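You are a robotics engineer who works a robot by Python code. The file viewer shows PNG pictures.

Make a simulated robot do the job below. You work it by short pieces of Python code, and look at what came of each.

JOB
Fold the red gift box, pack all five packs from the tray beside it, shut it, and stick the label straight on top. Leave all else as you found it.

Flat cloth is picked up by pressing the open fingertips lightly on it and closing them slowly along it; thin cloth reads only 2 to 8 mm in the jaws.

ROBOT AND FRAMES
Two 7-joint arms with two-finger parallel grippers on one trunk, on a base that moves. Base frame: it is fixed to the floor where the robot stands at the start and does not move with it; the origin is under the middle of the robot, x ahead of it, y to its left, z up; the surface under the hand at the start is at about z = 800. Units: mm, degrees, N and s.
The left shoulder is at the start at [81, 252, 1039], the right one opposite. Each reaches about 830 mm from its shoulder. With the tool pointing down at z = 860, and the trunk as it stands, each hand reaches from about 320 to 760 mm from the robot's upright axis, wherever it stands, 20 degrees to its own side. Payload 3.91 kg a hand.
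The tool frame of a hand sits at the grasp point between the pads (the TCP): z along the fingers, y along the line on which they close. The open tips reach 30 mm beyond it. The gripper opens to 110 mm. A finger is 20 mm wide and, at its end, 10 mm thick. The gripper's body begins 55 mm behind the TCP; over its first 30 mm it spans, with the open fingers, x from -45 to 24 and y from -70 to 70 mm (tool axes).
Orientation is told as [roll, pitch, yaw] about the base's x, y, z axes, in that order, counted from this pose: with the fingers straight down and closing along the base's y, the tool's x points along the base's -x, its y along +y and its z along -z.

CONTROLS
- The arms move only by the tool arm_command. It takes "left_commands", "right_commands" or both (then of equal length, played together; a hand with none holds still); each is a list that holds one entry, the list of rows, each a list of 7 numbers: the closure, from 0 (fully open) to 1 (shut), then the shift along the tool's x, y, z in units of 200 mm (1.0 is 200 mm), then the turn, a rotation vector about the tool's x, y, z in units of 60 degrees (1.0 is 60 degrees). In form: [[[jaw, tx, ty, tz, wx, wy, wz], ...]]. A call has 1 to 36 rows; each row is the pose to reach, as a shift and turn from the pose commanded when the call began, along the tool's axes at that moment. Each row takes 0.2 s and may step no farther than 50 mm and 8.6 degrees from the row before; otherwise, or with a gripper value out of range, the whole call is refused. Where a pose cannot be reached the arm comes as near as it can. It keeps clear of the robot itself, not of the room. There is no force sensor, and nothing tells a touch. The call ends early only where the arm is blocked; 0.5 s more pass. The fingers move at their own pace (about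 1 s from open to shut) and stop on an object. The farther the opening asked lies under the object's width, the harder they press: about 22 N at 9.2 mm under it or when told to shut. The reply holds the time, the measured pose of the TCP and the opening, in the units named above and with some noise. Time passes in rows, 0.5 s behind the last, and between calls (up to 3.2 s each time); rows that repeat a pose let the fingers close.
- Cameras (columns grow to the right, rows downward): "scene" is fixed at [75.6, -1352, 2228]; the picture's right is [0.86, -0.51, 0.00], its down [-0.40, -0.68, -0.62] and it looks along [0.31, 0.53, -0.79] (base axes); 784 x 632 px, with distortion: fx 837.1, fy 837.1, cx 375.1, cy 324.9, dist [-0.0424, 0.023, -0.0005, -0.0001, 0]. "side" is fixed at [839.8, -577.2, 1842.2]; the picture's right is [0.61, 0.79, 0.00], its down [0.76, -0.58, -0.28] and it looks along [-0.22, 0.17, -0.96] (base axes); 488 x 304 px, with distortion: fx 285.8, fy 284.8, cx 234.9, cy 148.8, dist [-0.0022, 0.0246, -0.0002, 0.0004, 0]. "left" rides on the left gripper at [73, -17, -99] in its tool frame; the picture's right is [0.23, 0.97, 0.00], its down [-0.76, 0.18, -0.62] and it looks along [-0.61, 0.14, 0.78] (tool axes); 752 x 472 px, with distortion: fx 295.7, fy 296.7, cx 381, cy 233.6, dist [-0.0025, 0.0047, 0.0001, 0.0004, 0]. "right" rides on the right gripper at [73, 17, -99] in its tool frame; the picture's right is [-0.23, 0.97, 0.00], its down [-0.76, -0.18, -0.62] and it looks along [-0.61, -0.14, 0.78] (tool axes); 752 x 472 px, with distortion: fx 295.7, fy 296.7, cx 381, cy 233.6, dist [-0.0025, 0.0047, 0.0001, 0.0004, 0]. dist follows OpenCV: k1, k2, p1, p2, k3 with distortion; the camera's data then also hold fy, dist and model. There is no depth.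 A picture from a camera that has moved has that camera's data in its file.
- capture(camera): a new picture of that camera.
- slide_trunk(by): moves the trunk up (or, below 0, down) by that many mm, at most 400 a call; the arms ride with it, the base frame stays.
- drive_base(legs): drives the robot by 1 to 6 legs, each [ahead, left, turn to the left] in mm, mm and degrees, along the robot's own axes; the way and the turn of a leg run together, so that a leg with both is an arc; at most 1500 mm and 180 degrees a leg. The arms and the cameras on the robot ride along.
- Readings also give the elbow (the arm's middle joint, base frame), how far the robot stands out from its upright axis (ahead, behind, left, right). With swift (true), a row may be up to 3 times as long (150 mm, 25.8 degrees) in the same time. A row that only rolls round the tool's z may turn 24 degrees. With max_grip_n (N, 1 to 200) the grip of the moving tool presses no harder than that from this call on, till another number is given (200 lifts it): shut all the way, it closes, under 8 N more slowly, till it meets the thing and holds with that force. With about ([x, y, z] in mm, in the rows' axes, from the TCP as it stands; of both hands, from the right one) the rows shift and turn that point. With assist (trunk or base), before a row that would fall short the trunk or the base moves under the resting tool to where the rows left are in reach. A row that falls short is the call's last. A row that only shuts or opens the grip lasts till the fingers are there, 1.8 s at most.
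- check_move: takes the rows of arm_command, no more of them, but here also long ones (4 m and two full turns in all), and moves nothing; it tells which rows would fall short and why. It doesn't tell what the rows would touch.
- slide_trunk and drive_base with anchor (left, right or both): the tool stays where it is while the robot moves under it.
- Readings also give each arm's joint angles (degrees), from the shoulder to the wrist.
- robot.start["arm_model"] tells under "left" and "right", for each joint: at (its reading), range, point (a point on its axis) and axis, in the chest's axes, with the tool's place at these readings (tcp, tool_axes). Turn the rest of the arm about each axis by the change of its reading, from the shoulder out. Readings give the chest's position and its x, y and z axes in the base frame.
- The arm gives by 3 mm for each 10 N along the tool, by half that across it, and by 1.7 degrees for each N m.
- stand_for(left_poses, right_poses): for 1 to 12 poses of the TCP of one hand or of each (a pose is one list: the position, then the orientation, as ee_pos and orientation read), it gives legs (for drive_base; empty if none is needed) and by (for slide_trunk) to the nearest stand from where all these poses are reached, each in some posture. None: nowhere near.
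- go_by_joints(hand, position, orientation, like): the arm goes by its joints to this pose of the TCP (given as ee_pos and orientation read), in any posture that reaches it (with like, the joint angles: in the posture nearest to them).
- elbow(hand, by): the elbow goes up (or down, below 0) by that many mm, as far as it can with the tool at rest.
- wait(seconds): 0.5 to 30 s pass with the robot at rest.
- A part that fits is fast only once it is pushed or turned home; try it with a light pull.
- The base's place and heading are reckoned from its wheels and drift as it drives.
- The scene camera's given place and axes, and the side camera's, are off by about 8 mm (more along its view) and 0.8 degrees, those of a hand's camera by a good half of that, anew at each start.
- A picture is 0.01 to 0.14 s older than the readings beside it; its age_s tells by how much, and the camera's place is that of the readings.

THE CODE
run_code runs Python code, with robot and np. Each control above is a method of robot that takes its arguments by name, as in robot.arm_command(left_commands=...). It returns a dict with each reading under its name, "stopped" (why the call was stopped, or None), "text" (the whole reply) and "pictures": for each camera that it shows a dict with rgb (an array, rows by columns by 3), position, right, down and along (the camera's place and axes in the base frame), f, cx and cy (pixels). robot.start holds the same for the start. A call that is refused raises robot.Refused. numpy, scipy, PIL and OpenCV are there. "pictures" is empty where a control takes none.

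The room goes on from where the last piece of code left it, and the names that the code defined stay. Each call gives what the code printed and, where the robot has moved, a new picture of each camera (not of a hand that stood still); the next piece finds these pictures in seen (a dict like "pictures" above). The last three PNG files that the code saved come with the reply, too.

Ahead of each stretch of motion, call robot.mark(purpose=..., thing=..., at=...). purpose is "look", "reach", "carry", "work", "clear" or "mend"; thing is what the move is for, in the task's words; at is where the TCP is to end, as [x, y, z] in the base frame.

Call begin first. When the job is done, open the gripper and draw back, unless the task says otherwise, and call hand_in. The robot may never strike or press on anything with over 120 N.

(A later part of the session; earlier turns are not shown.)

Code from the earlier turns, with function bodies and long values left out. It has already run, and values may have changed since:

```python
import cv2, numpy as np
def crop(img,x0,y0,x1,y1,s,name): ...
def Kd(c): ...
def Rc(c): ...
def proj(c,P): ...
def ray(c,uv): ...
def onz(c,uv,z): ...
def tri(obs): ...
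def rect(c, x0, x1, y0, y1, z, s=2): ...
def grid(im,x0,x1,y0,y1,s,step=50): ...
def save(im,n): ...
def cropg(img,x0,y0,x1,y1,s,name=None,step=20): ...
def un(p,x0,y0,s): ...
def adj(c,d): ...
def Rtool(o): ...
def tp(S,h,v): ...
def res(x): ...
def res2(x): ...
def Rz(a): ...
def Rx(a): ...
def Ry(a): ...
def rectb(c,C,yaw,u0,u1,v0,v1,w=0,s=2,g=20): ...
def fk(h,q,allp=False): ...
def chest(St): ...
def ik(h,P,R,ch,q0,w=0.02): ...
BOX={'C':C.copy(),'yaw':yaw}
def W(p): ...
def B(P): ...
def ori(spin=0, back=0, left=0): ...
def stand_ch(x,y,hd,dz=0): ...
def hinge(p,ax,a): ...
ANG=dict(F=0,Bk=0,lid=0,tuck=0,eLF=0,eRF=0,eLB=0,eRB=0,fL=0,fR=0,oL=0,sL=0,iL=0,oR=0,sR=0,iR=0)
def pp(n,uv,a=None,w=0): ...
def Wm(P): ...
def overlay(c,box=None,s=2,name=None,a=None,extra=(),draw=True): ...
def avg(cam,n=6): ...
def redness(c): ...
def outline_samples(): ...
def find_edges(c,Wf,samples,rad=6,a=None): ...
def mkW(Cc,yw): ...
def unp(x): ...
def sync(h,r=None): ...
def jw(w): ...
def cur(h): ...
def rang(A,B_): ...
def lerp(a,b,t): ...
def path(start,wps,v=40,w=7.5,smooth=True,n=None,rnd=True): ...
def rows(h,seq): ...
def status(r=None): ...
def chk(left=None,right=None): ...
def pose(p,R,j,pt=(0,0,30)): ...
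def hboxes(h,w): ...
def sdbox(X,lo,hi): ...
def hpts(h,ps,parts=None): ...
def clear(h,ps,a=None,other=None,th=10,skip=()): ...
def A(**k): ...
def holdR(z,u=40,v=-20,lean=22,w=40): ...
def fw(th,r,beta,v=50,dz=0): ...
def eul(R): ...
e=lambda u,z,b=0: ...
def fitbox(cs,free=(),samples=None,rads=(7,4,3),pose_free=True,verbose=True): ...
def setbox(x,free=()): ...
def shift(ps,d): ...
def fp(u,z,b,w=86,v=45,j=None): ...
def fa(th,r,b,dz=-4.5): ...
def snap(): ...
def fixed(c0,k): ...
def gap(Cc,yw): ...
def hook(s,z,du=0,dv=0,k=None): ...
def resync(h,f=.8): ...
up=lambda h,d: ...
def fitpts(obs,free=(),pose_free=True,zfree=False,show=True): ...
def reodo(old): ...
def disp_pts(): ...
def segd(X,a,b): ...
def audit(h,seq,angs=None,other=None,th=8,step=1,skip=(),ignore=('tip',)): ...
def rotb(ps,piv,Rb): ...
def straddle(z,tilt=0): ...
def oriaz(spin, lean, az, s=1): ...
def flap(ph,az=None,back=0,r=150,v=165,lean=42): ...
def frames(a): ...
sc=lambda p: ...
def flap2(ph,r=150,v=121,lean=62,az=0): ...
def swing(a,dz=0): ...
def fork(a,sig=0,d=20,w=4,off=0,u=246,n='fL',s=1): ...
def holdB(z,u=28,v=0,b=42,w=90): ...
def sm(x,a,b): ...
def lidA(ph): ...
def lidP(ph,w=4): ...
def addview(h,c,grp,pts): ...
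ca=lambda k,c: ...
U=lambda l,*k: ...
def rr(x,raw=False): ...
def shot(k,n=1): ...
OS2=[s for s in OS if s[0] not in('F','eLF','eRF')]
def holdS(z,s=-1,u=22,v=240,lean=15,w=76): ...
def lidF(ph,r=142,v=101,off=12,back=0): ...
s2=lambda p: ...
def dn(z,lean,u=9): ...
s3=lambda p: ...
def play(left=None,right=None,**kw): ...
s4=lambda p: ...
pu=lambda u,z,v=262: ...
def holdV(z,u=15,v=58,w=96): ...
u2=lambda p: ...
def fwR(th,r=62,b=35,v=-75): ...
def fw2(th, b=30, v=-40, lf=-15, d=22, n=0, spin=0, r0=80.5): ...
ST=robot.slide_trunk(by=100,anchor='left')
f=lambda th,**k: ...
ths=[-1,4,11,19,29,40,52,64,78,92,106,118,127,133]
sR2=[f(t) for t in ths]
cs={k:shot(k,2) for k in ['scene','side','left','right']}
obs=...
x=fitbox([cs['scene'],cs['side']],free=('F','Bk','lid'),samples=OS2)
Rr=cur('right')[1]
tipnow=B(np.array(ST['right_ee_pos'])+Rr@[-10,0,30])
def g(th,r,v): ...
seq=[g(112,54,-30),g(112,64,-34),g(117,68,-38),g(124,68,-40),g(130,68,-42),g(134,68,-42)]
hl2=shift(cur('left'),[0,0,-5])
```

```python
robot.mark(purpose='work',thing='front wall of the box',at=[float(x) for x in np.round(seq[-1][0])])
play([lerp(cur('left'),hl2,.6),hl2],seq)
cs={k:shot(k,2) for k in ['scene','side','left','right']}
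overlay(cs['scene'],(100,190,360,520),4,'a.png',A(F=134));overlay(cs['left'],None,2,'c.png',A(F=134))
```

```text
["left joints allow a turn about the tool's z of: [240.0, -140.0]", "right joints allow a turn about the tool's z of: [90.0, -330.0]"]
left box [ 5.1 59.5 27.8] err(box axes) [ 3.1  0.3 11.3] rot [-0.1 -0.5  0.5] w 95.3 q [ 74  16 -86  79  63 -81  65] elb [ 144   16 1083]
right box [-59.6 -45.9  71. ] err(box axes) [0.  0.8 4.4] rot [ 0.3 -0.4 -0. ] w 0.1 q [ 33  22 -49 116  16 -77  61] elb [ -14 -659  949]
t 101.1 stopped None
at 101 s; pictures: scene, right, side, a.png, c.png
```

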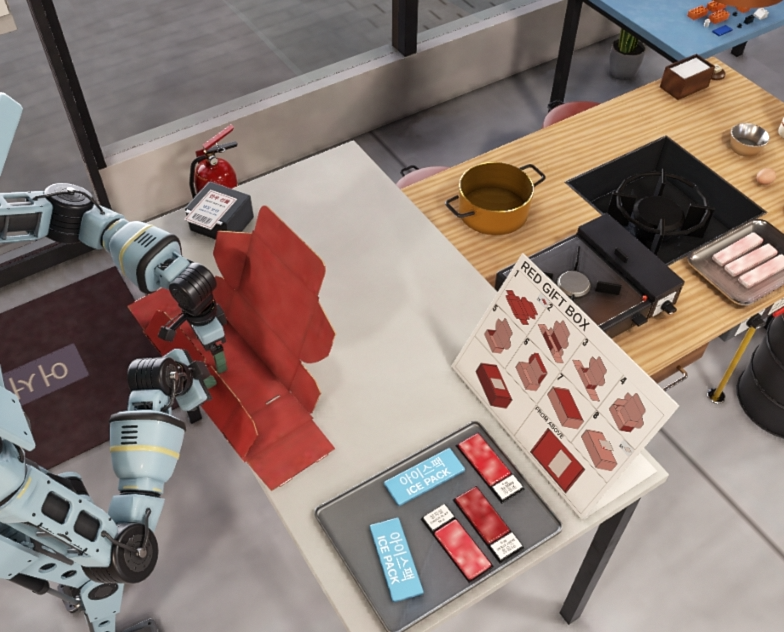

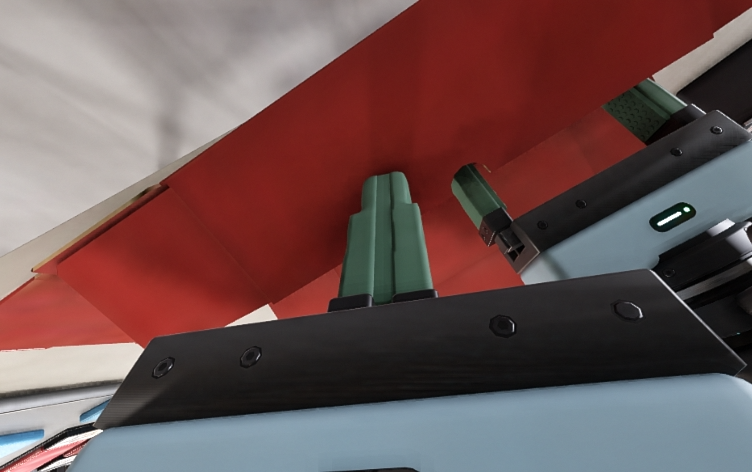

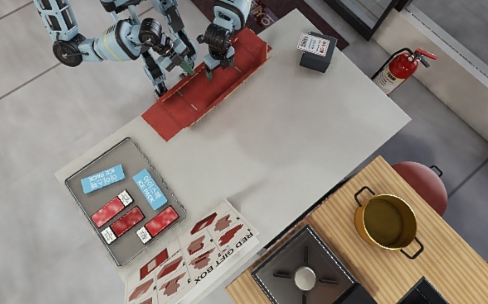

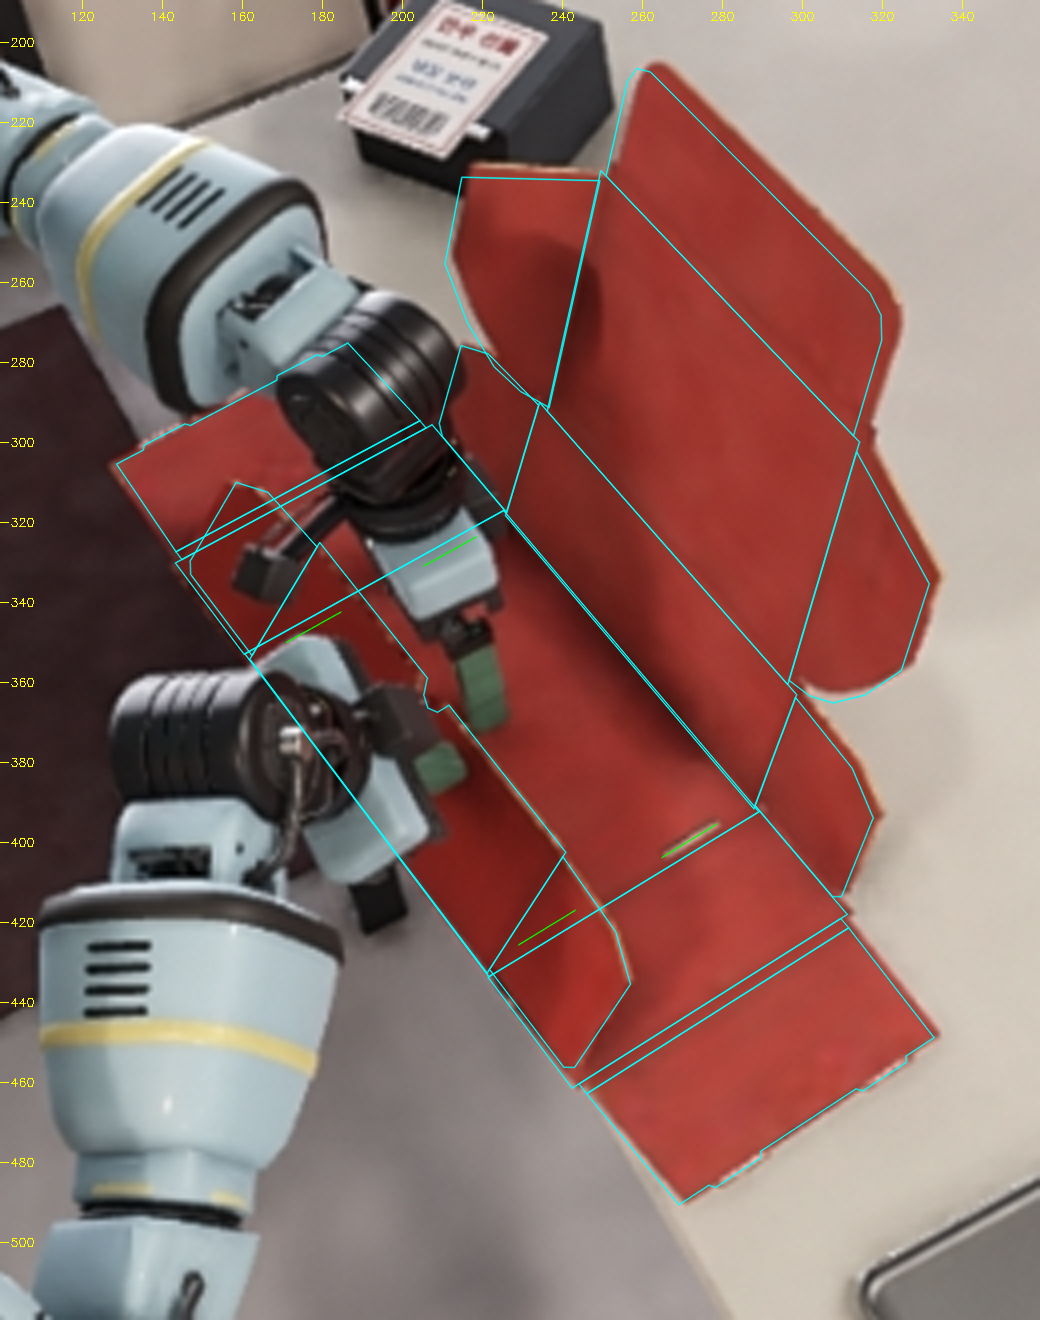

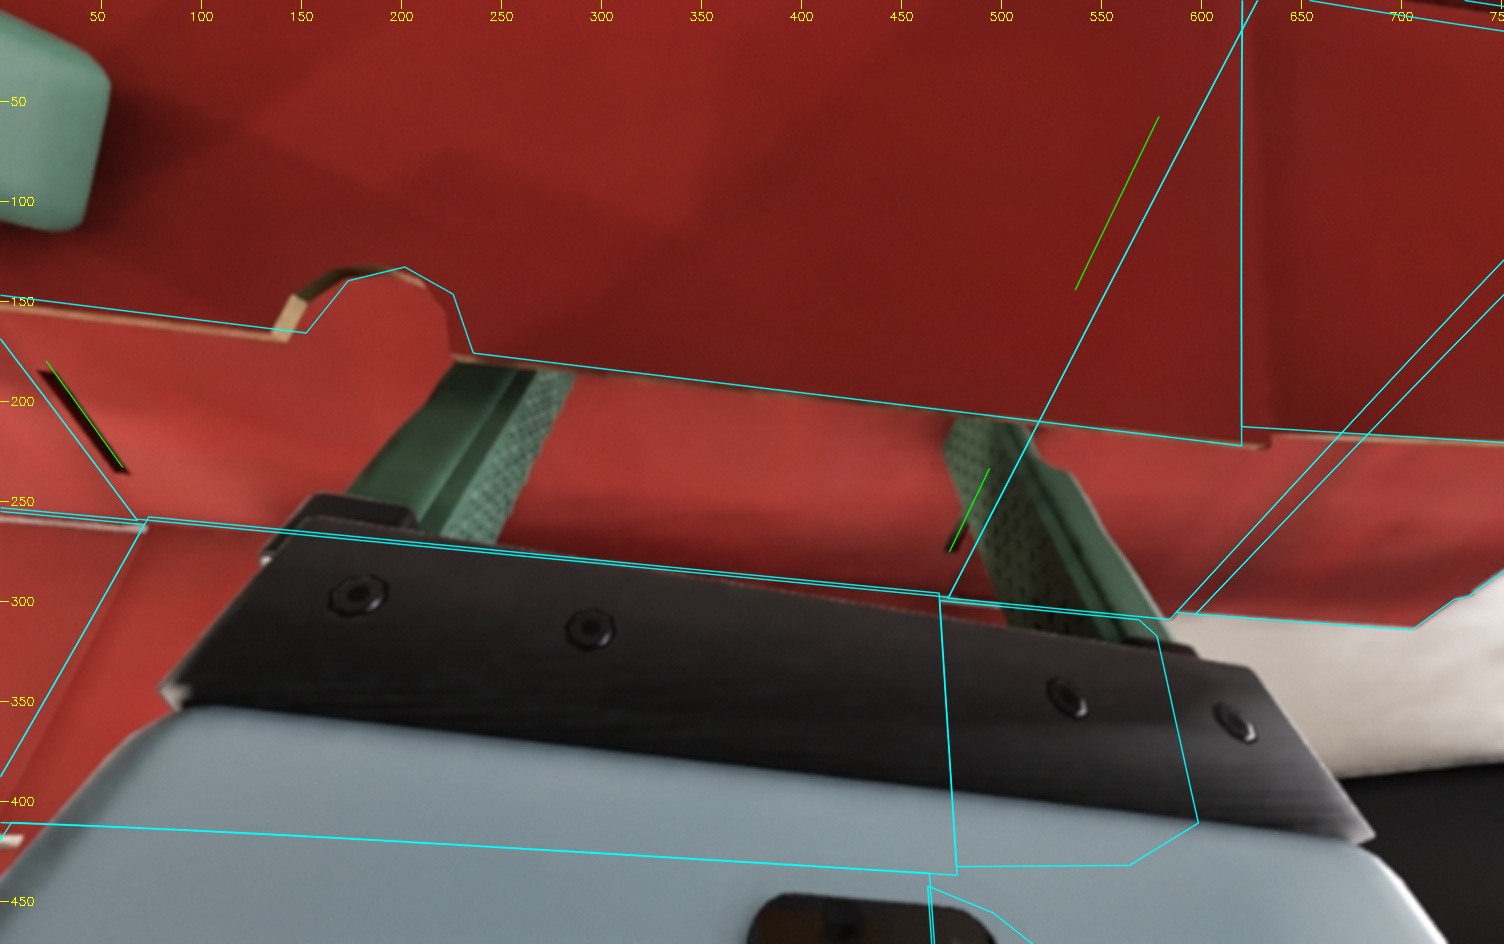

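```python
BOX['yaw']+=0.3;BOX['C']=BOX['C']+[0.7,0,0];ANG['F']=68;ANG['Bk']=64;ANG['lid']=4
TIPV=np.array([[x,y,30] for x in(-10,10) for y in(-10,10)],float)
def earA(s,fb,e_,flex=13):
    wall='F' if fb<0 else 'Bk';n='e'+('L' if s>0 else 'R')+('F' if fb<0 else 'B')
    return n,A(**{wall:ANG[wall]+flex*np.cos(np.radians(e_))*sm(e_,-12,15),n:max(e_,0)})
def earP(s,fb,e_,R,r=52,h=25,off=0,flex=13):
    n,a=earA(s,fb,e_,flex);T=frames(a)[n]
    p=Wm(pp(n,[(fb*(81.5+h),s*(125+r))],a,-3))[0];N=Rz(BOX['yaw'])@T[:3,2]
    sup=((TIPV-[0,0,30])@R.T@N).max()
    return (p-(sup+off)*N-R@[0,0,30],R,1)
q=ST['right_joint angles'];ch=chest(ST)
for fb,lean,az in [(-1,45,25),(-1,40,25),(1,45,-15),(1,45,0),(1,45,15),(1,35,0),(1,55,0)]:
    print('---',fb,lean,az);R=oriaz(0,lean,az,-1);qq=q
    for e_ in [0,45,90,135]:
        ps=earP(-1,fb,e_,R)
        for t in np.linspace(0.2,1,5) if e_==0 else [1]:
            p2=lerp(cur('right'),ps,t);qq,er,mg,el=ik('right',p2[0],p2[1],ch,qq)
        c=clear('right',ps,earA(-1,fb,e_)[1],cur('left'),8)
        print(e_,B(ps[0]+30*ps[1][:,2]).round(),round(er,1),round(mg),np.round(qq).astype(int),np.round(el),c)
```

```text
--- -1 45 25
0 [-104. -177.   19.] 0.0 35 [ 20  48 -30 109  78 -55  40] [ -88. -794. 1010.] {'tip+:eRF': 2.7, 'fin+:eRF': 2.4, 'tip-:eRF': 6.9, 'zmin': 11.4}
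45 [ -60. -171.   29.] 0.0 41 [ 28  44 -32 103  77 -59  40] [ -52. -773. 1002.] {'tip+:eRF': 3.1, 'zmin': 22.4}
90 [ -43. -138.   42.] 0.0 41 [ 32  40 -35 103  73 -60  46] [ -31. -754.  994.] {'tip+:eRF': 3.0, 'zmin': 34.6}
135 [-57. -96.  43.] 0.0 37 [ 31  37 -38 107  66 -60  53] [ -31. -740.  983.] {'tip+:eRF': 2.1, 'tip-:eRF': 2.3, 'zmin': 36.2}
--- -1 40 25
0 [-104. -177.   19.] 0.0 34 [ 22  47 -30 110  71 -60  46] [ -80. -789. 1007.] {'tip+:eRF': 2.4, 'fin+:eRF': 0.5, 'tip-:eRF': 6.9, 'zmin': 12.1}
45 [ -60. -171.   29.] 0.0 40 [ 30  43 -32 104  72 -64  46] [ -44. -768. 1001.] {'tip+:eRF': 3.0, 'zmin': 23.0}
90 [ -43. -138.   42.] 0.0 40 [ 34  38 -35 104  68 -66  50] [ -21. -748.  994.] {'tip+:eRF': 2.9, 'zmin': 35.2}
135 [-56. -96.  43.] 0.0 36 [ 34  36 -38 108  62 -66  57] [ -21. -733.  983.] {'tip+:eRF': 2.1, 'tip-:eRF': 2.9, 'zmin': 37.1}
--- 1 45 -15
0 [ 105. -177.   17.] 33.1 11 [ 76  10 -51  13  91 -85 -28] [ 162. -586. 1108.] {'tip+:eRB': 0.4, 'fin+:eRB': -2.6, 'tip-:eRB': 4.6, 'fin-:eRB': 3.7, 'body:fR': 2.7, 'zmin': 10.0}
45 [  63. -172.   31.] 1.4 9 [ 77  10 -56  11  98 -91 -29] [ 163. -584. 1109.] {'tip+:eRB': 2.8, 'zmin': 23.6}
90 [  46. -136.   44.] 0.0 30 [ 70  21 -61  43 103 -85 -11] [ 136. -646. 1079.] {'tip+:eRB': 3.0, 'zmin': 37.2}
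135 [ 60. -96.  45.] 0.0 31 [ 72  14 -62  38 102 -84 -10] [ 147. -611. 1084.] {'tip+:eRB': 2.5, 'tip-:eRB': 3.6, 'zmin': 37.7}
--- 1 45 0
0 [ 103. -177.   18.] 6.6 10 [ 74  10 -41  12  87 -82 -20] [ 159. -591. 1101.] {'tip+:eRB': -1.7, 'fin+:eRB': -7.6, 'tip-:eRB': -1.4, 'fin-:eRB': -2.5, 'body:fR': 7.0, 'zmin': 10.5}
45 [  64. -173.   30.] 0.0 34 [ 62  23 -44  47  91 -81  -2] [ 111. -664. 1051.] {'tip+:eRB': 2.7, 'zmin': 23.4}
90 [  46. -134.   44.] 0.0 37 [ 59  26 -47  61  92 -78   8] [  96. -678. 1040.] {'tip+:eRB': 2.1, 'zmin': 37.2}
135 [ 60. -95.  45.] 0.0 39 [ 61  21 -49  58  90 -76  10] [ 109. -651. 1042.] {'tip+:eRB': 3.2, 'tip-:eRB': 4.5, 'zmin': 37.6}
--- 1 45 15
0 [ 101. -177.   18.] 0.0 42 [ 60  20 -36  46  83 -73   7] [ 106. -651. 1038.] {'tip+:eRB': -3.5, 'fin+:eRB': -6.3, 'tip-:eRB': -3.5, 'fin-:eRB': -3.3, 'zmin': 11.2}
45 [  64. -173.   30.] 0.0 42 [ 52  27 -36  64  83 -73  17] [  70. -688. 1018.] {'tip+:eRB': 2.9, 'fin+:eRB': 5.5, 'tip-:eRB': 7.0, 'zmin': 23.3}
90 [  46. -136.   44.] 0.0 44 [ 49  28 -37  75  81 -71  25] [  57. -693. 1009.] {'tip+:eRB': 2.1, 'zmin': 37.2}
135 [ 61. -94.  44.] 0.0 46 [ 52  23 -40  72  78 -69  28] [  73. -666. 1009.] {'tip+:eRB': 2.0, 'tip-:eRB': 5.7, 'zmin': 37.1}
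--- 1 35 0
0 [ 103. -177.   18.] 0.0 25 [ 72  13 -45  27  81 -80  -7] [ 149. -607. 1086.] {'tip+:eRB': -3.6, 'fin+:eRB': -7.4, 'tip-:eRB': -1.9, 'fin-:eRB': -5.3, 'body:fR': -2.0, 'zmin': 12.0}
45 [  64. -173.   30.] 0.0 36 [ 64  25 -50  55  85 -79   7] [ 112. -672. 1058.] {'tip+:eRB': 3.0, 'fin+:eRB': 4.7, 'zmin': 24.6}
90 [  46. -135.   44.] 0.0 39 [ 63  27 -54  67  86 -76  17] [ 104. -685. 1056.] {'tip+:eRB': 2.1, 'zmin': 38.5}
135 [ 59. -96.  45.] 0.0 40 [ 65  22 -56  63  85 -75  19] [ 119. -656. 1057.] {'tip+:eRB': 3.4, 'tip-:eRB': 5.7, 'zmin': 39.5}
--- 1 55 0
0 [ 104. -177.   17.] 19.9 9 [ 73  11 -38  11  94 -83 -24] [ 154. -599. 1093.] {'tip+:eRB': -1.1, 'fin+:eRB': -5.6, 'tip-:eRB': 0.6, 'fin-:eRB': -0.7, 'zmin': 8.8}
45 [  63. -172.   31.] 0.0 31 [ 63  20 -41  35  99 -84 -13] [ 119. -648. 1053.] {'tip+:eRB': 3.1, 'zmin': 22.0}
90 [  46. -133.   44.] 0.0 35 [ 57  23 -42  54  99 -80  -1] [  93. -668. 1031.] {'tip+:eRB': 2.1, 'tip-:eRB': 7.7, 'zmin': 35.7}
135 [ 61. -94.  44.] 0.0 37 [ 60  19 -43  50  97 -78   0] [ 107. -640. 1034.] {'tip+:eRB': 2.6, 'tip-:eRB': 3.2, 'zmin': 35.5}
at 101 s; pictures: none, as the robot has not moved
```

```python
def tipP(p,R,j=1): return pose(p,R,j,(0,0,30))
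Rf=oriaz(0,45,22,-1)
c0=cur('right');t0=B(c0[0]+30*c0[1][:,2]);print(t0)
Ra=lambda t: lerp(c0,(c0[0],Rf,1),t)[1]
wps=[tipP([-72,-60,56],Ra(.15)),tipP([-112,-100,48],Ra(.45)),tipP([-124,-150,30],Ra(.8)),tipP([-116,-178,21],Rf)]
s1=path(c0,wps,v=40,w=8)
es=[0,12,28,46,64,82,100,116,128,136]
s2_=[earP(-1,-1,e_,Rf) for e_ in es]
angs=[A(F=68)]*len(s1)+[earA(-1,-1,e_)[1] for e_ in es]
audit('right',s1+s2_,angs,cur('left'),th=6,ignore=('xx',))
chk(None,s1+s2_)
```

```text
[-44.68 -39.09  42.26]
0 ik 0.0 25 elz 952 {'zmin': 42.2, 'fore': 119}
1 ik 0.0 20 elz 962 {'tip+:F': 1.7, 'fin+:F': 0.4, 'tip-:F': -1.3, 'fin-:F': -3.3, 'zmin': 44.4, 'fore': 140}
2 ik 0.0 19 elz 980 {'tip+:F': -1.7, 'fin+:F': -0.3, 'tip-:F': 0.5, 'fin-:F': 2.3, 'tip+:eRF': 5.0, 'fin+:eRF': 4.5, 'tip-:eRF': 3.8, 'fin-:eRF': 3.5, 'zmin': 37.6, 'fore': 162}
3 ik 0.0 23 elz 1001 {'zmin': 27.5, 'fore': 178}
4 ik 0.0 31 elz 1017 {'zmin': 17.6, 'fore': 187}
5 ik 0.0 34 elz 1019 {'zmin': 13.9, 'fore': 189}
6 ik 0.0 37 elz 1014 {'tip+:eRF': 2.4, 'fin+:eRF': 1.7, 'zmin': 11.5, 'fore': 181}
7 ik 0.0 39 elz 1013 {'tip+:eRF': 3.1, 'zmin': 15.9, 'fore': 187}
8 ik 0.0 41 elz 1010 {'tip+:eRF': 3.1, 'zmin': 18.6, 'fore': 178}
9 ik 0.0 43 elz 1006 {'tip+:eRF': 3.3, 'zmin': 22.6, 'fore': 170}
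10 ik 0.0 44 elz 1003 {'tip+:eRF': 2.4, 'zmin': 27.8, 'fore': 163}
11 ik 0.0 43 elz 1001 {'tip+:eRF': 2.5, 'zmin': 32.6, 'fore': 161}
12 ik 0.0 42 elz 998 {'tip+:eRF': 2.7, 'zmin': 36.7, 'fore': 161}
13 ik 0.0 41 elz 995 {'tip+:eRF': 3.0, 'tip-:eRF': 5.7, 'zmin': 38.3, 'fore': 161}
14 ik 0.0 39 elz 992 {'tip+:eRF': 2.7, 'tip-:eRF': 4.1, 'zmin': 37.6, 'fore': 154}
15 ik 0.0 38 elz 990 {'tip+:eRF': 2.3, 'tip-:eRF': 2.5, 'zmin': 36.0, 'fore': 151}
16 rows: every row is in reach
at 101 s; pictures: scene, side
```

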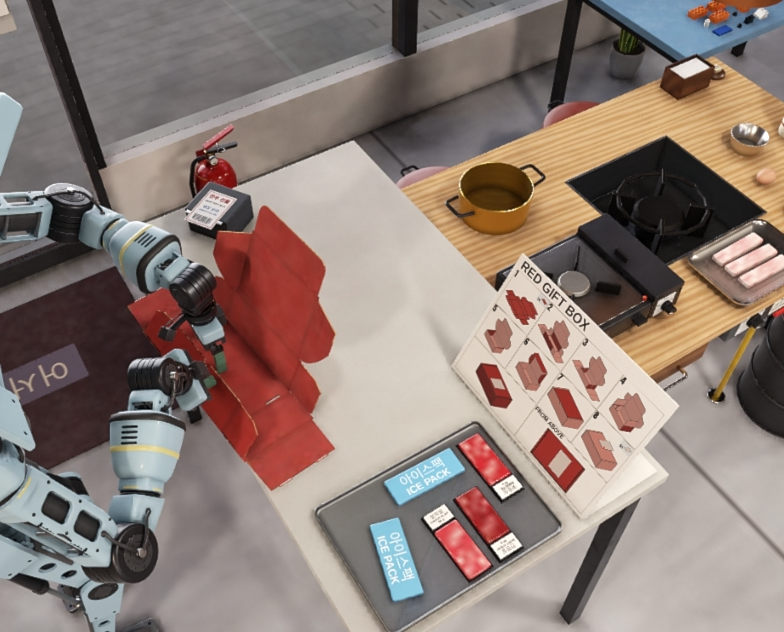

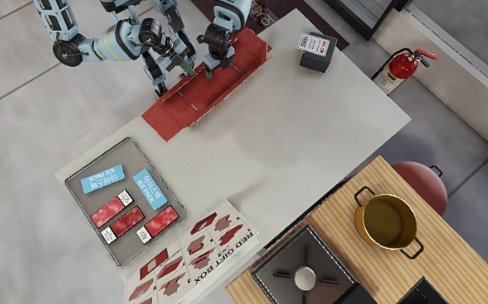

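```python
def mk(p,t,ps): robot.mark(purpose=p,thing=t,at=[float(x) for x in np.round(ps[0])])
mk('reach','right front ear of the box',s1[-1]);play(None,s1)
cm={k:shot(k,1) for k in ['scene','side','right']}
x=fitbox([cm['scene'],cm['side']],free=('F','Bk','lid'),samples=OS2,pose_free=False)
overlay(cm['scene'],(100,190,360,520),4,'a.png')
mk('work','right front ear of the box',s2_[-1]);play(None,s2_)
cs={k:shot(k,2) for k in ['scene','side','left','right']}
a=earA(-1,-1,136)[1]
overlay(cs['scene'],(100,190,360,520),4,'b.png',a);overlay(cs['right'],None,2,'c.png',a)
```

```text
["right joints allow a turn about the tool's z of: [140.0, -210.0]"]
left box [ 4.7 59.6 27.9] err(box axes) [ 3.1  0.3 11.4] rot [-0.2 -0.5  0.4] w 95.3 q [ 74  16 -86  79  63 -81  65] elb [ 144   16 1083]
right box [-125.5 -199.    44. ] err(box axes) [-1.6 -1.4  1.8] rot [-0.1 -0.4 -0. ] w 0.1 q [ 18  50 -29 110  80 -56  37] elb [ -91 -800 1016]
t 103.5 stopped None
[37, 38] 54.7 shift [ 0. -0.  0.] yaw 7.52 {'F': np.float64(68.0), 'Bk': np.float64(61.5), 'lid': np.float64(5.9)}
["right joints allow a turn about the tool's z of: [150.0, -230.0]"]
left box [ 4.7 59.6 27.9] err(box axes) [ 3.1  0.3 11.4] rot [-0.2 -0.5  0.4] w 95.5 q [ 74  16 -86  79  63 -81  65] elb [ 144   16 1083]
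right box [ -63.  -114.6   65. ] err(box axes) [2.1 0.  0.7] rot [-0.2 -0.5 -0. ] w 0.1 q [ 32  36 -37 106  68 -62  49] elb [ -26 -734  983]
t 105.9 stopped None
at 106 s; pictures: scene, right, side, a.png, b.png, c.png
```

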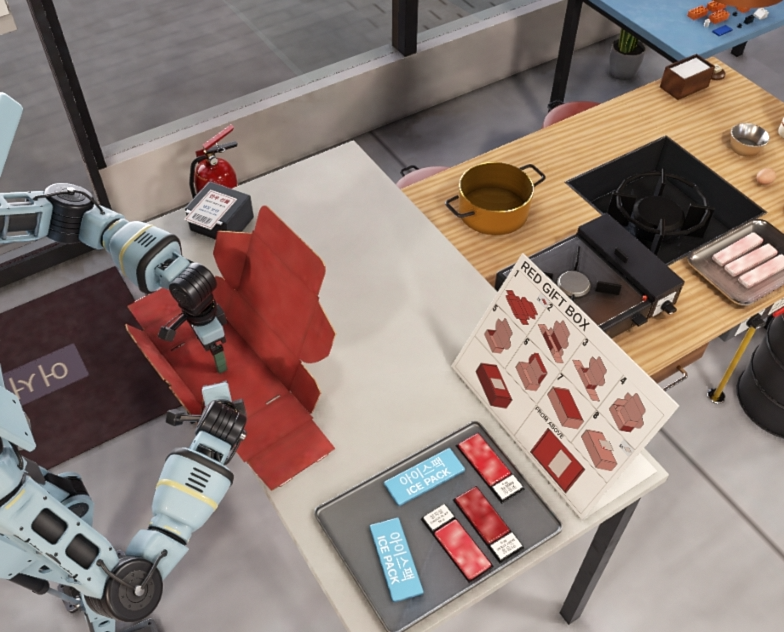

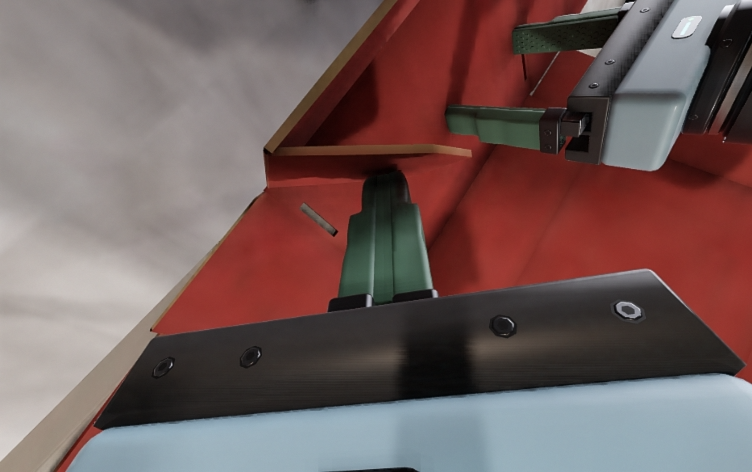

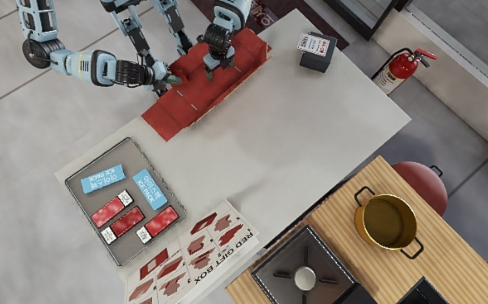

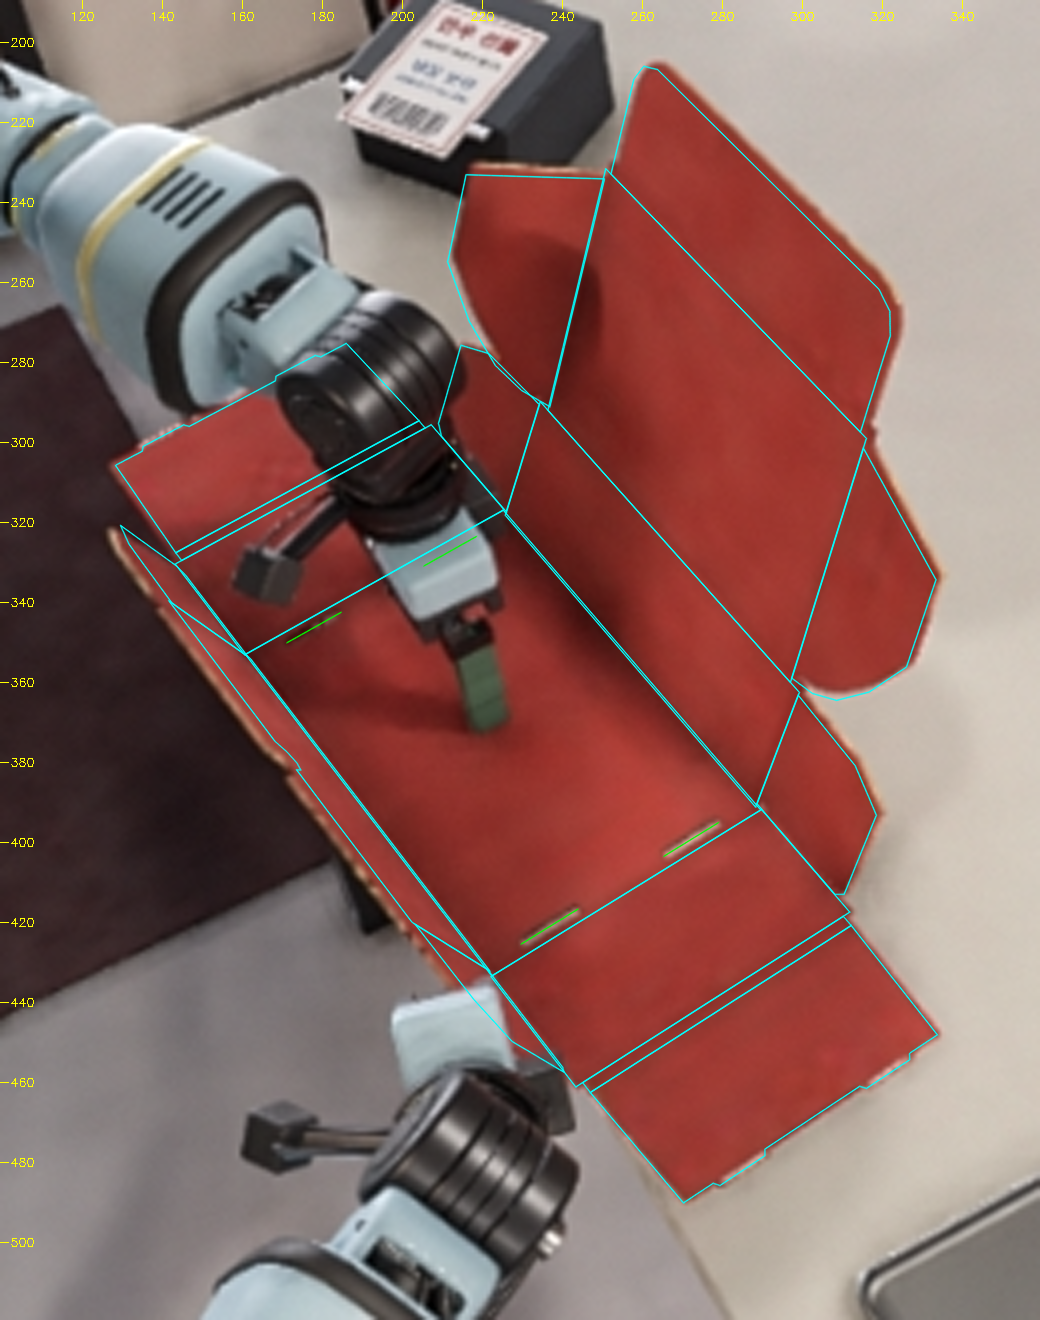

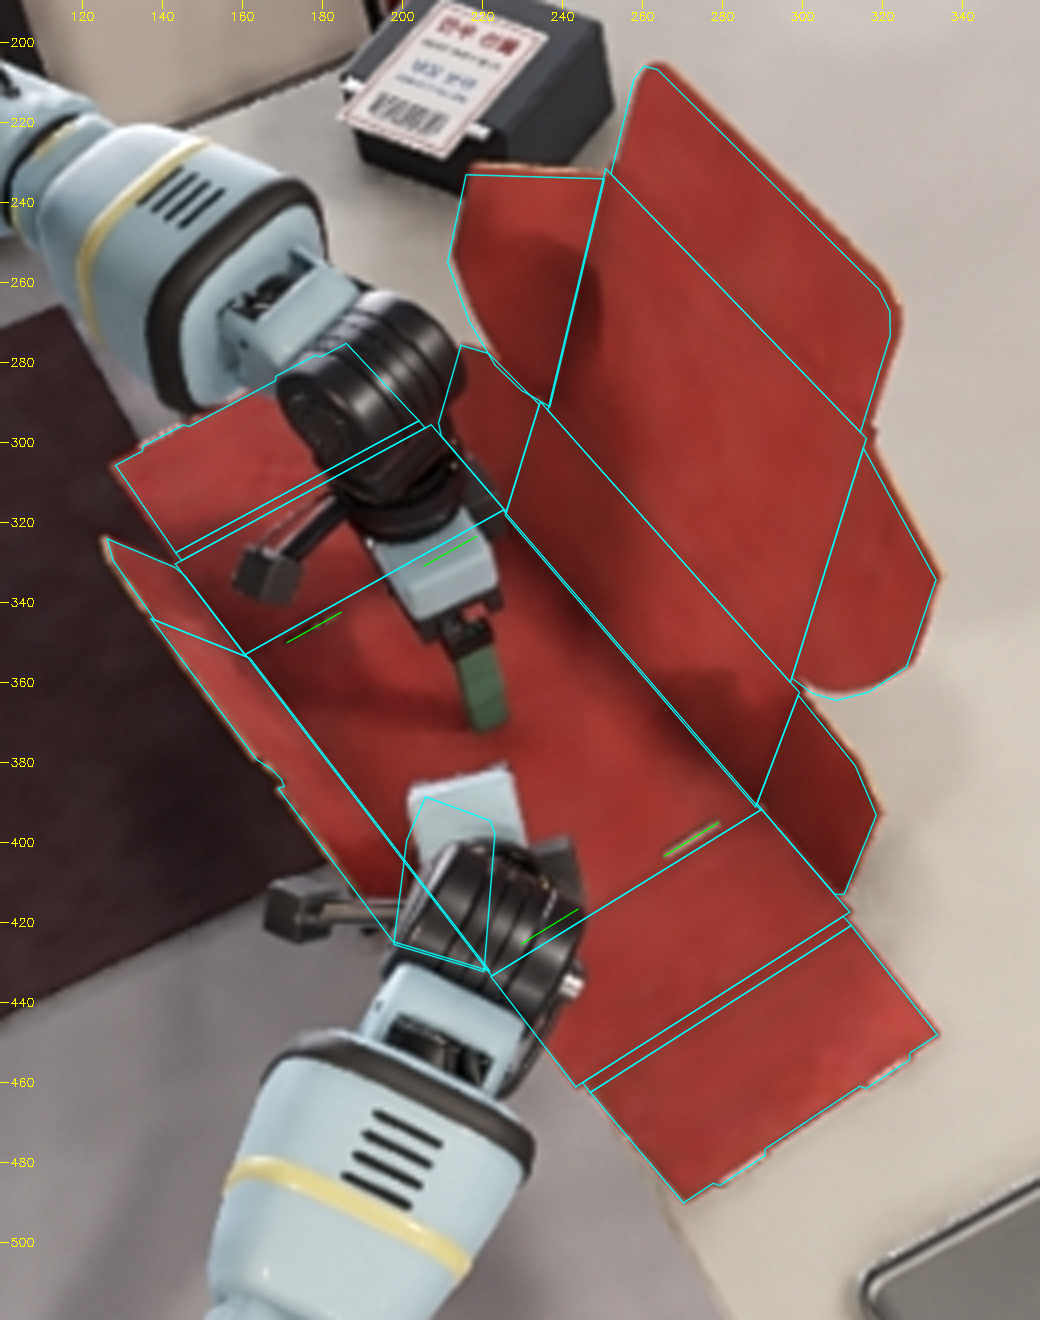

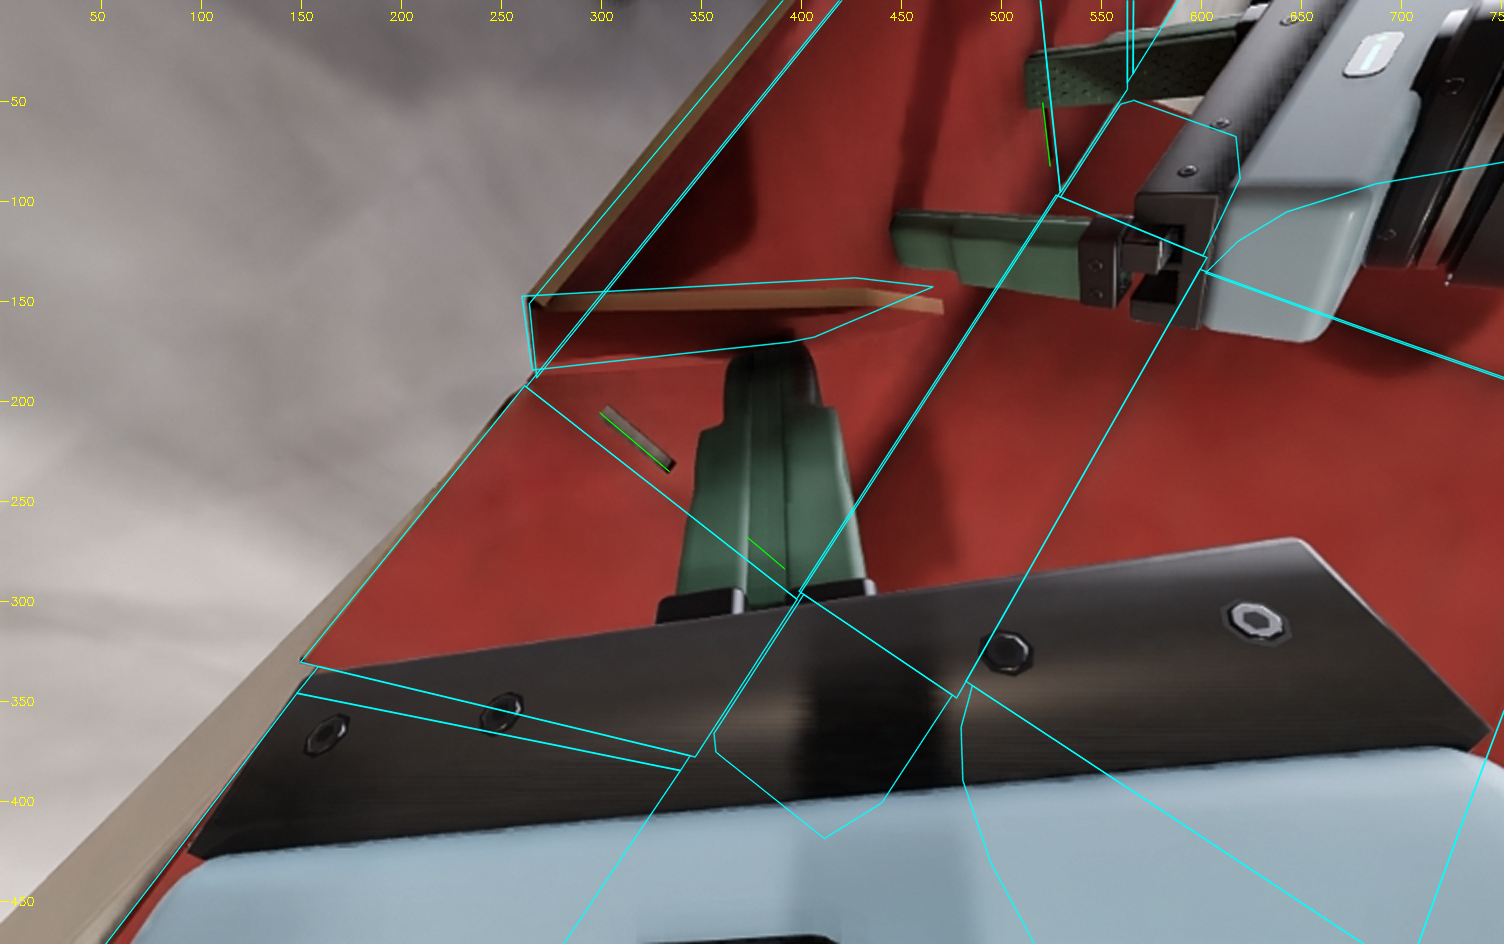

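```python
ANG.update(F=62.5,Bk=62.5,lid=5,eRF=60)
Rb=oriaz(0,47,14,-1)
c0=cur('right');print(B(c0[0]+30*c0[1][:,2]))
Ra=lambda t: lerp(c0,(c0[0],Rb,1),t)[1]
wps=[tipP([-25,-140,42],Ra(.2)),tipP([25,-205,35],Ra(.6)),tipP([95,-236,25],Rb),tipP([143,-226,20],Rb),tipP([138,-192,19],Rb)]
s1=path(c0,wps,v=45,w=8)
es=[0,12,28,46,64,82,100,116,128,139]
rs=[62,60,57,54,52,52,52,52,52,52]
s2_=[tipP([122,-186,19],Rb)]+[earP(-1,1,e_,Rb,r) for e_,r in zip(es,rs)]
angs=[ANG]*(len(s1)+1)+[earA(-1,1,e_)[1] for e_ in es]
audit('right',s1+s2_,angs,cur('left'),th=10,ignore=('xx',))
print(clear('left',cur('left'),A(Bk=90,lid=5),None,30))
chk(None,s1+s2_)
```

```text
[-57.16 -94.94  43.1 ]
0 ik 0.0 42 elz 989 {'fin+:eRF': 2.1, 'fin-:eRF': -7.5, 'zmin': 35.5, 'fore': 147}
1 ik 0.0 50 elz 998 {'tip+:eRF': 3.6, 'fin+:eRF': 3.6, 'tip-:eRF': -1.6, 'fin-:eRF': 2.5, 'zmin': 33.7, 'fore': 149}
2 ik 0.0 47 elz 1007 {'zmin': 30.4, 'fore': 145}
3 ik 0.0 44 elz 1018 {'zmin': 26.1, 'fore': 143}
4 ik 0.0 40 elz 1036 {'zmin': 20.9, 'fore': 144}
5 ik 0.1 18 elz 1085 {'zmin': 15.8, 'fore': 152}
6 ik 12.1 10 elz 1101 {'zmin': 12.2, 'fore': 142}
7 ik 7.6 10 elz 1099 {'zmin': 11.7, 'fore': 134}
8 ik 0.0 23 elz 1073 {'tip+:eRB': 3.5, 'fin+:eRB': -1.8, 'tip-:eRB': 5.6, 'fin-:eRB': 5.1, 'zmin': 11.7, 'fore': 136}
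9 ik 0.0 39 elz 1047 {'tip+:eRB': -4.5, 'fin+:eRB': -3.3, 'tip-:eRB': -3.9, 'fin-:eRB': 4.3, 'zmin': 10.3, 'fore': 129}
10 ik 0.0 42 elz 1036 {'tip+:eRB': -2.0, 'fin+:eRB': -4.1, 'tip-:eRB': 0.0, 'fin-:eRB': 3.8, 'zmin': 15.7, 'fore': 130}
11 ik 0.0 43 elz 1029 {'tip+:eRB': 2.1, 'fin+:eRB': 0.6, 'tip-:eRB': 5.6, 'fin-:eRB': 7.3, 'zmin': 19.5, 'fore': 131}
12 ik 0.0 44 elz 1023 {'tip+:eRB': 3.0, 'fin+:eRB': 6.3, 'tip-:eRB': 7.7, 'zmin': 24.3, 'fore': 132}
13 ik 0.0 45 elz 1019 {'tip+:eRB': 2.5, 'tip-:eRB': 8.9, 'zmin': 29.9, 'fore': 134}
14 ik 0.0 46 elz 1017 {'tip+:eRB': 2.1, 'tip-:eRB': 9.0, 'zmin': 35.8, 'fore': 130}
15 ik 0.0 47 elz 1015 {'tip+:eRB': 2.5, 'tip-:eRB': 8.5, 'zmin': 39.6, 'fore': 119}
16 ik 0.0 47 elz 1015 {'tip+:eRB': 2.7, 'tip-:eRB': 7.3, 'zmin': 40.2, 'fore': 109}
17 ik 0.0 48 elz 1015 {'tip+:eRB': 2.2, 'tip-:eRB': 6.2, 'zmin': 38.8, 'fore': 101}
18 ik 0.0 47 elz 1016 {'tip+:eRB': 2.1, 'tip-:eRB': 4.5, 'zmin': 36.0, 'fore': 93}
{'tip+:base': -4.6, 'fin+:base': 14.5, 'tip-:base': -4.8, 'fin-:base': 14.5, 'lump:lid': 27.2, 'neck:lid': 28.0, 'wrist:lid': 11.0, 'wrist:tuck': 9.2, 'body:fL': 26.7, 'wrist:fL': 17.6, 'tip+:oL': 10.5, 'fin+:oL': 15.3, 'zmin': -13.5}
19 rows: right hand would fall short: row 7, 8 (row 7: the arm is stretched; short by 33.0 mm and 0.0 degrees; another posture of the arm reaches the last pose; with assist the robot looks for a place from which the rows are in reach)
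at 106 s; pictures: scene, side
```

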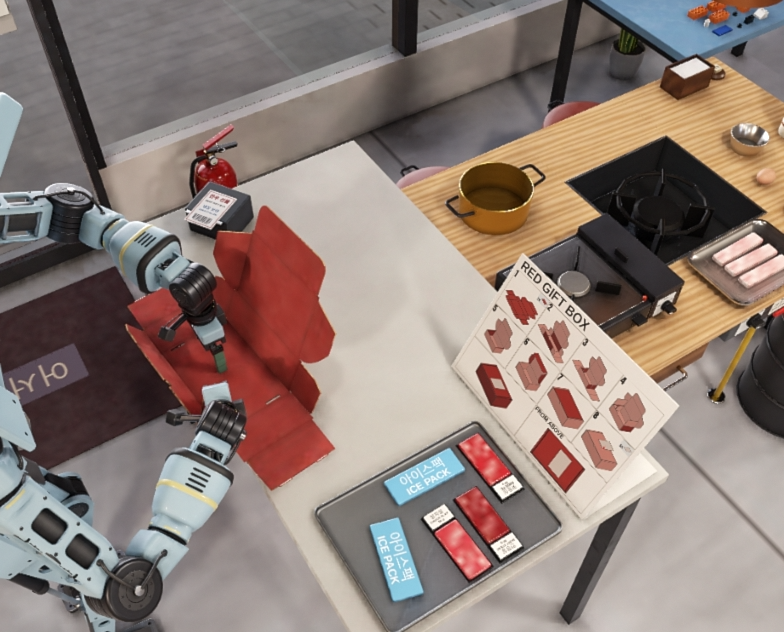

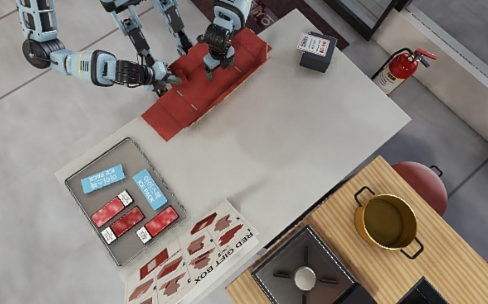

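```python
for lean,az in [(45,28),(44,34),(42,38)]:
    print('---',lean,az)
    Rb=oriaz(0,lean,az,-1);Rb2=oriaz(0,45,16,-1)
    Ra=lambda t: lerp(c0,(c0[0],Rb,1),t)[1]
    Rc_=lambda t: lerp((c0[0],Rb,1),(c0[0],Rb2,1),t)[1]
    wps=[tipP([-25,-140,42],Ra(.2)),tipP([25,-205,35],Ra(.6)),tipP([95,-232,25],Rb),tipP([143,-220,21],Rb),tipP([142,-186,20],Rb)]
    s1=path(c0,wps,v=40,w=8)
    es=[0,12,28,46,64,82,100,116,128,139]
    rs=[56,56,54,52,52,52,52,52,52,52]
    s2_=[tipP([124,-181,19],Rb)]+[earP(-1,1,e_,Rc_(sm(e_,-5,70)),r) for e_,r in zip(es,rs)]
    angs=[ANG]*(len(s1)+1)+[earA(-1,1,e_)[1] for e_ in es]
    chk(None,s1+s2_)
    for i in range(5,14): print(i,B((s1+s2_)[i][0]+30*(s1+s2_)[i][1][:,2]).round(),clear('right',(s1+s2_)[i],angs[i],None,10))
```

```text
--- 45 28
20 rows: every row is in reach
5 [  87. -226.   26.] {'zmin': 19.3}
6 [ 122. -225.   23.] {'zmin': 15.7}
7 [ 142. -200.   20.] {'zmin': 13.3}
8 [ 142. -186.   20.] {'zmin': 12.9}
9 [ 124. -181.   19.] {'tip+:eRB': 3.8, 'fin+:eRB': -7.6, 'tip-:eRB': 4.0, 'fin-:eRB': -1.7, 'zmin': 11.9}
10 [ 101. -181.   18.] {'tip+:eRB': -4.1, 'fin+:eRB': -2.4, 'tip-:eRB': -5.0, 'fin-:eRB': 0.2, 'zmin': 11.1}
11 [  88. -182.   23.] {'tip+:eRB': -3.5, 'fin+:eRB': -7.5, 'tip-:eRB': -4.1, 'fin-:eRB': -0.4, 'zmin': 16.1}
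12 [  76. -179.   27.] {'tip+:eRB': -0.0, 'fin+:eRB': -2.2, 'tip-:eRB': 1.8, 'fin-:eRB': 1.6, 'zmin': 19.5}
13 [  64. -172.   31.] {'tip+:eRB': 2.8, 'fin+:eRB': 4.7, 'tip-:eRB': 6.9, 'zmin': 24.1}
--- 44 34
20 rows: every row is in reach
5 [  87. -226.   26.] {'zmin': 19.4}
6 [ 122. -225.   23.] {'zmin': 15.8}
7 [ 142. -200.   20.] {'zmin': 13.5}
8 [ 142. -186.   20.] {'fin+:eRB': 7.6, 'fin-:eRB': 7.8, 'zmin': 13.1}
9 [ 124. -181.   19.] {'tip+:eRB': 3.1, 'fin+:eRB': -6.9, 'tip-:eRB': 2.5, 'fin-:eRB': -4.6, 'zmin': 12.1}
10 [ 101. -181.   18.] {'tip+:eRB': -4.5, 'fin+:eRB': -1.1, 'tip-:eRB': -4.5, 'fin-:eRB': 0.3, 'zmin': 11.2}
11 [  88. -182.   23.] {'tip+:eRB': -4.1, 'fin+:eRB': -7.5, 'tip-:eRB': -4.6, 'fin-:eRB': -0.5, 'zmin': 16.2}
12 [  76. -179.   27.] {'tip+:eRB': -1.0, 'fin+:eRB': -3.7, 'tip-:eRB': 0.4, 'fin-:eRB': -0.1, 'zmin': 19.7}
13 [  64. -172.   31.] {'tip+:eRB': 2.8, 'fin+:eRB': 4.3, 'tip-:eRB': 6.7, 'zmin': 24.1}
--- 42 38
20 rows: every row is in reach
5 [  88. -227.   26.] {'zmin': 19.6}
6 [ 123. -225.   23.] {'zmin': 16.0}
7 [ 142. -200.   20.] {'zmin': 13.7}
8 [ 142. -186.   20.] {'fin+:eRB': 5.4, 'fin-:eRB': 5.4, 'body:fR': 6.4, 'zmin': 13.3}
9 [ 124. -181.   19.] {'tip+:eRB': 2.9, 'fin+:eRB': -7.6, 'tip-:eRB': 1.9, 'fin-:eRB': -6.4, 'zmin': 12.3}
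10 [ 101. -181.   18.] {'tip+:eRB': -4.8, 'fin+:eRB': -0.5, 'tip-:eRB': -5.0, 'fin-:eRB': -0.3, 'zmin': 11.3}
11 [  88. -182.   23.] {'tip+:eRB': -4.2, 'fin+:eRB': -6.6, 'tip-:eRB': -4.6, 'fin-:eRB': -1.2, 'zmin': 16.4}
12 [  75. -179.   27.] {'tip+:eRB': -1.6, 'fin+:eRB': -4.7, 'tip-:eRB': -0.3, 'fin-:eRB': -1.2, 'zmin': 19.9}
13 [  64. -172.   31.] {'tip+:eRB': 2.8, 'fin+:eRB': 3.9, 'tip-:eRB': 6.7, 'zmin': 24.2}
at 106 s; pictures: scene, side
```

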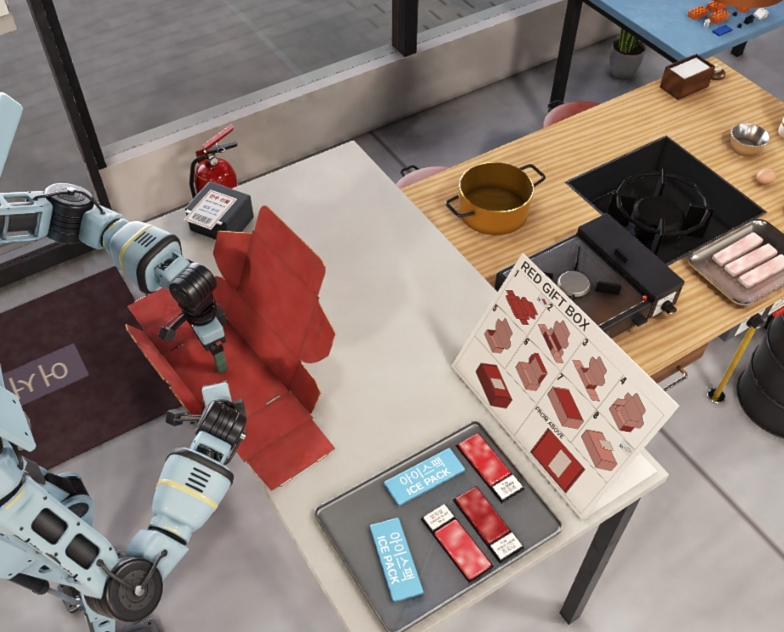

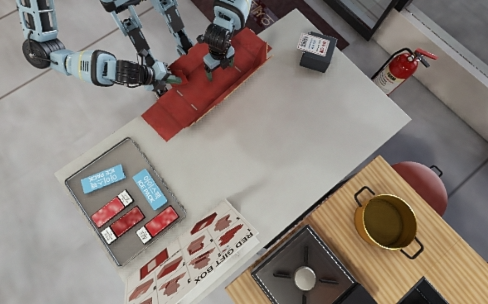

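```python
lean,az=45,28
Rb=oriaz(0,lean,az,-1);Rb2=oriaz(0,45,18,-1)
wps=[tipP([-25,-140,42],Ra(.2)),tipP([25,-205,35],Ra(.6)),tipP([95,-232,25],Rb),tipP([143,-220,21],Rb),tipP([141,-184,20],Rb)]
s1=path(c0,wps,v=40,w=8)
s2_=[tipP([124,-179,19],Rb)]+[earP(-1,1,e_,Rc_(sm(e_,-5,70)),r) for e_,r in zip(es,[54,53,52,52,52,52,52,52,52,52])]
mk('reach','right back ear of the box',s1[-1]);play(None,s1)
cm={k:shot(k,1) for k in ['scene','side','right']}
overlay(cm['scene'],(100,190,400,520),4,'a.png');overlay(cm['right'],None,2,'c.png')
```

```text
["right joints allow a turn about the tool's z of: [160.0, -180.0]"]
left box [ 4.7 59.6 27.9] err(box axes) [ 3.1  0.3 11.4] rot [-0.2 -0.5  0.4] w 95.5 q [ 74  16 -86  79  63 -81  65] elb [ 144   16 1083]
right box [ 130.6 -203.6   41.6] err(box axes) [-0.5 -0.8  0.4] rot [-0.1 -0.3 -0.1] w 0.1 q [ 60  18 -34  44  79 -65  16] elb [ 111 -642 1042]
t 108.1 stopped None
at 108 s; pictures: scene, right, side, a.png, c.png
```

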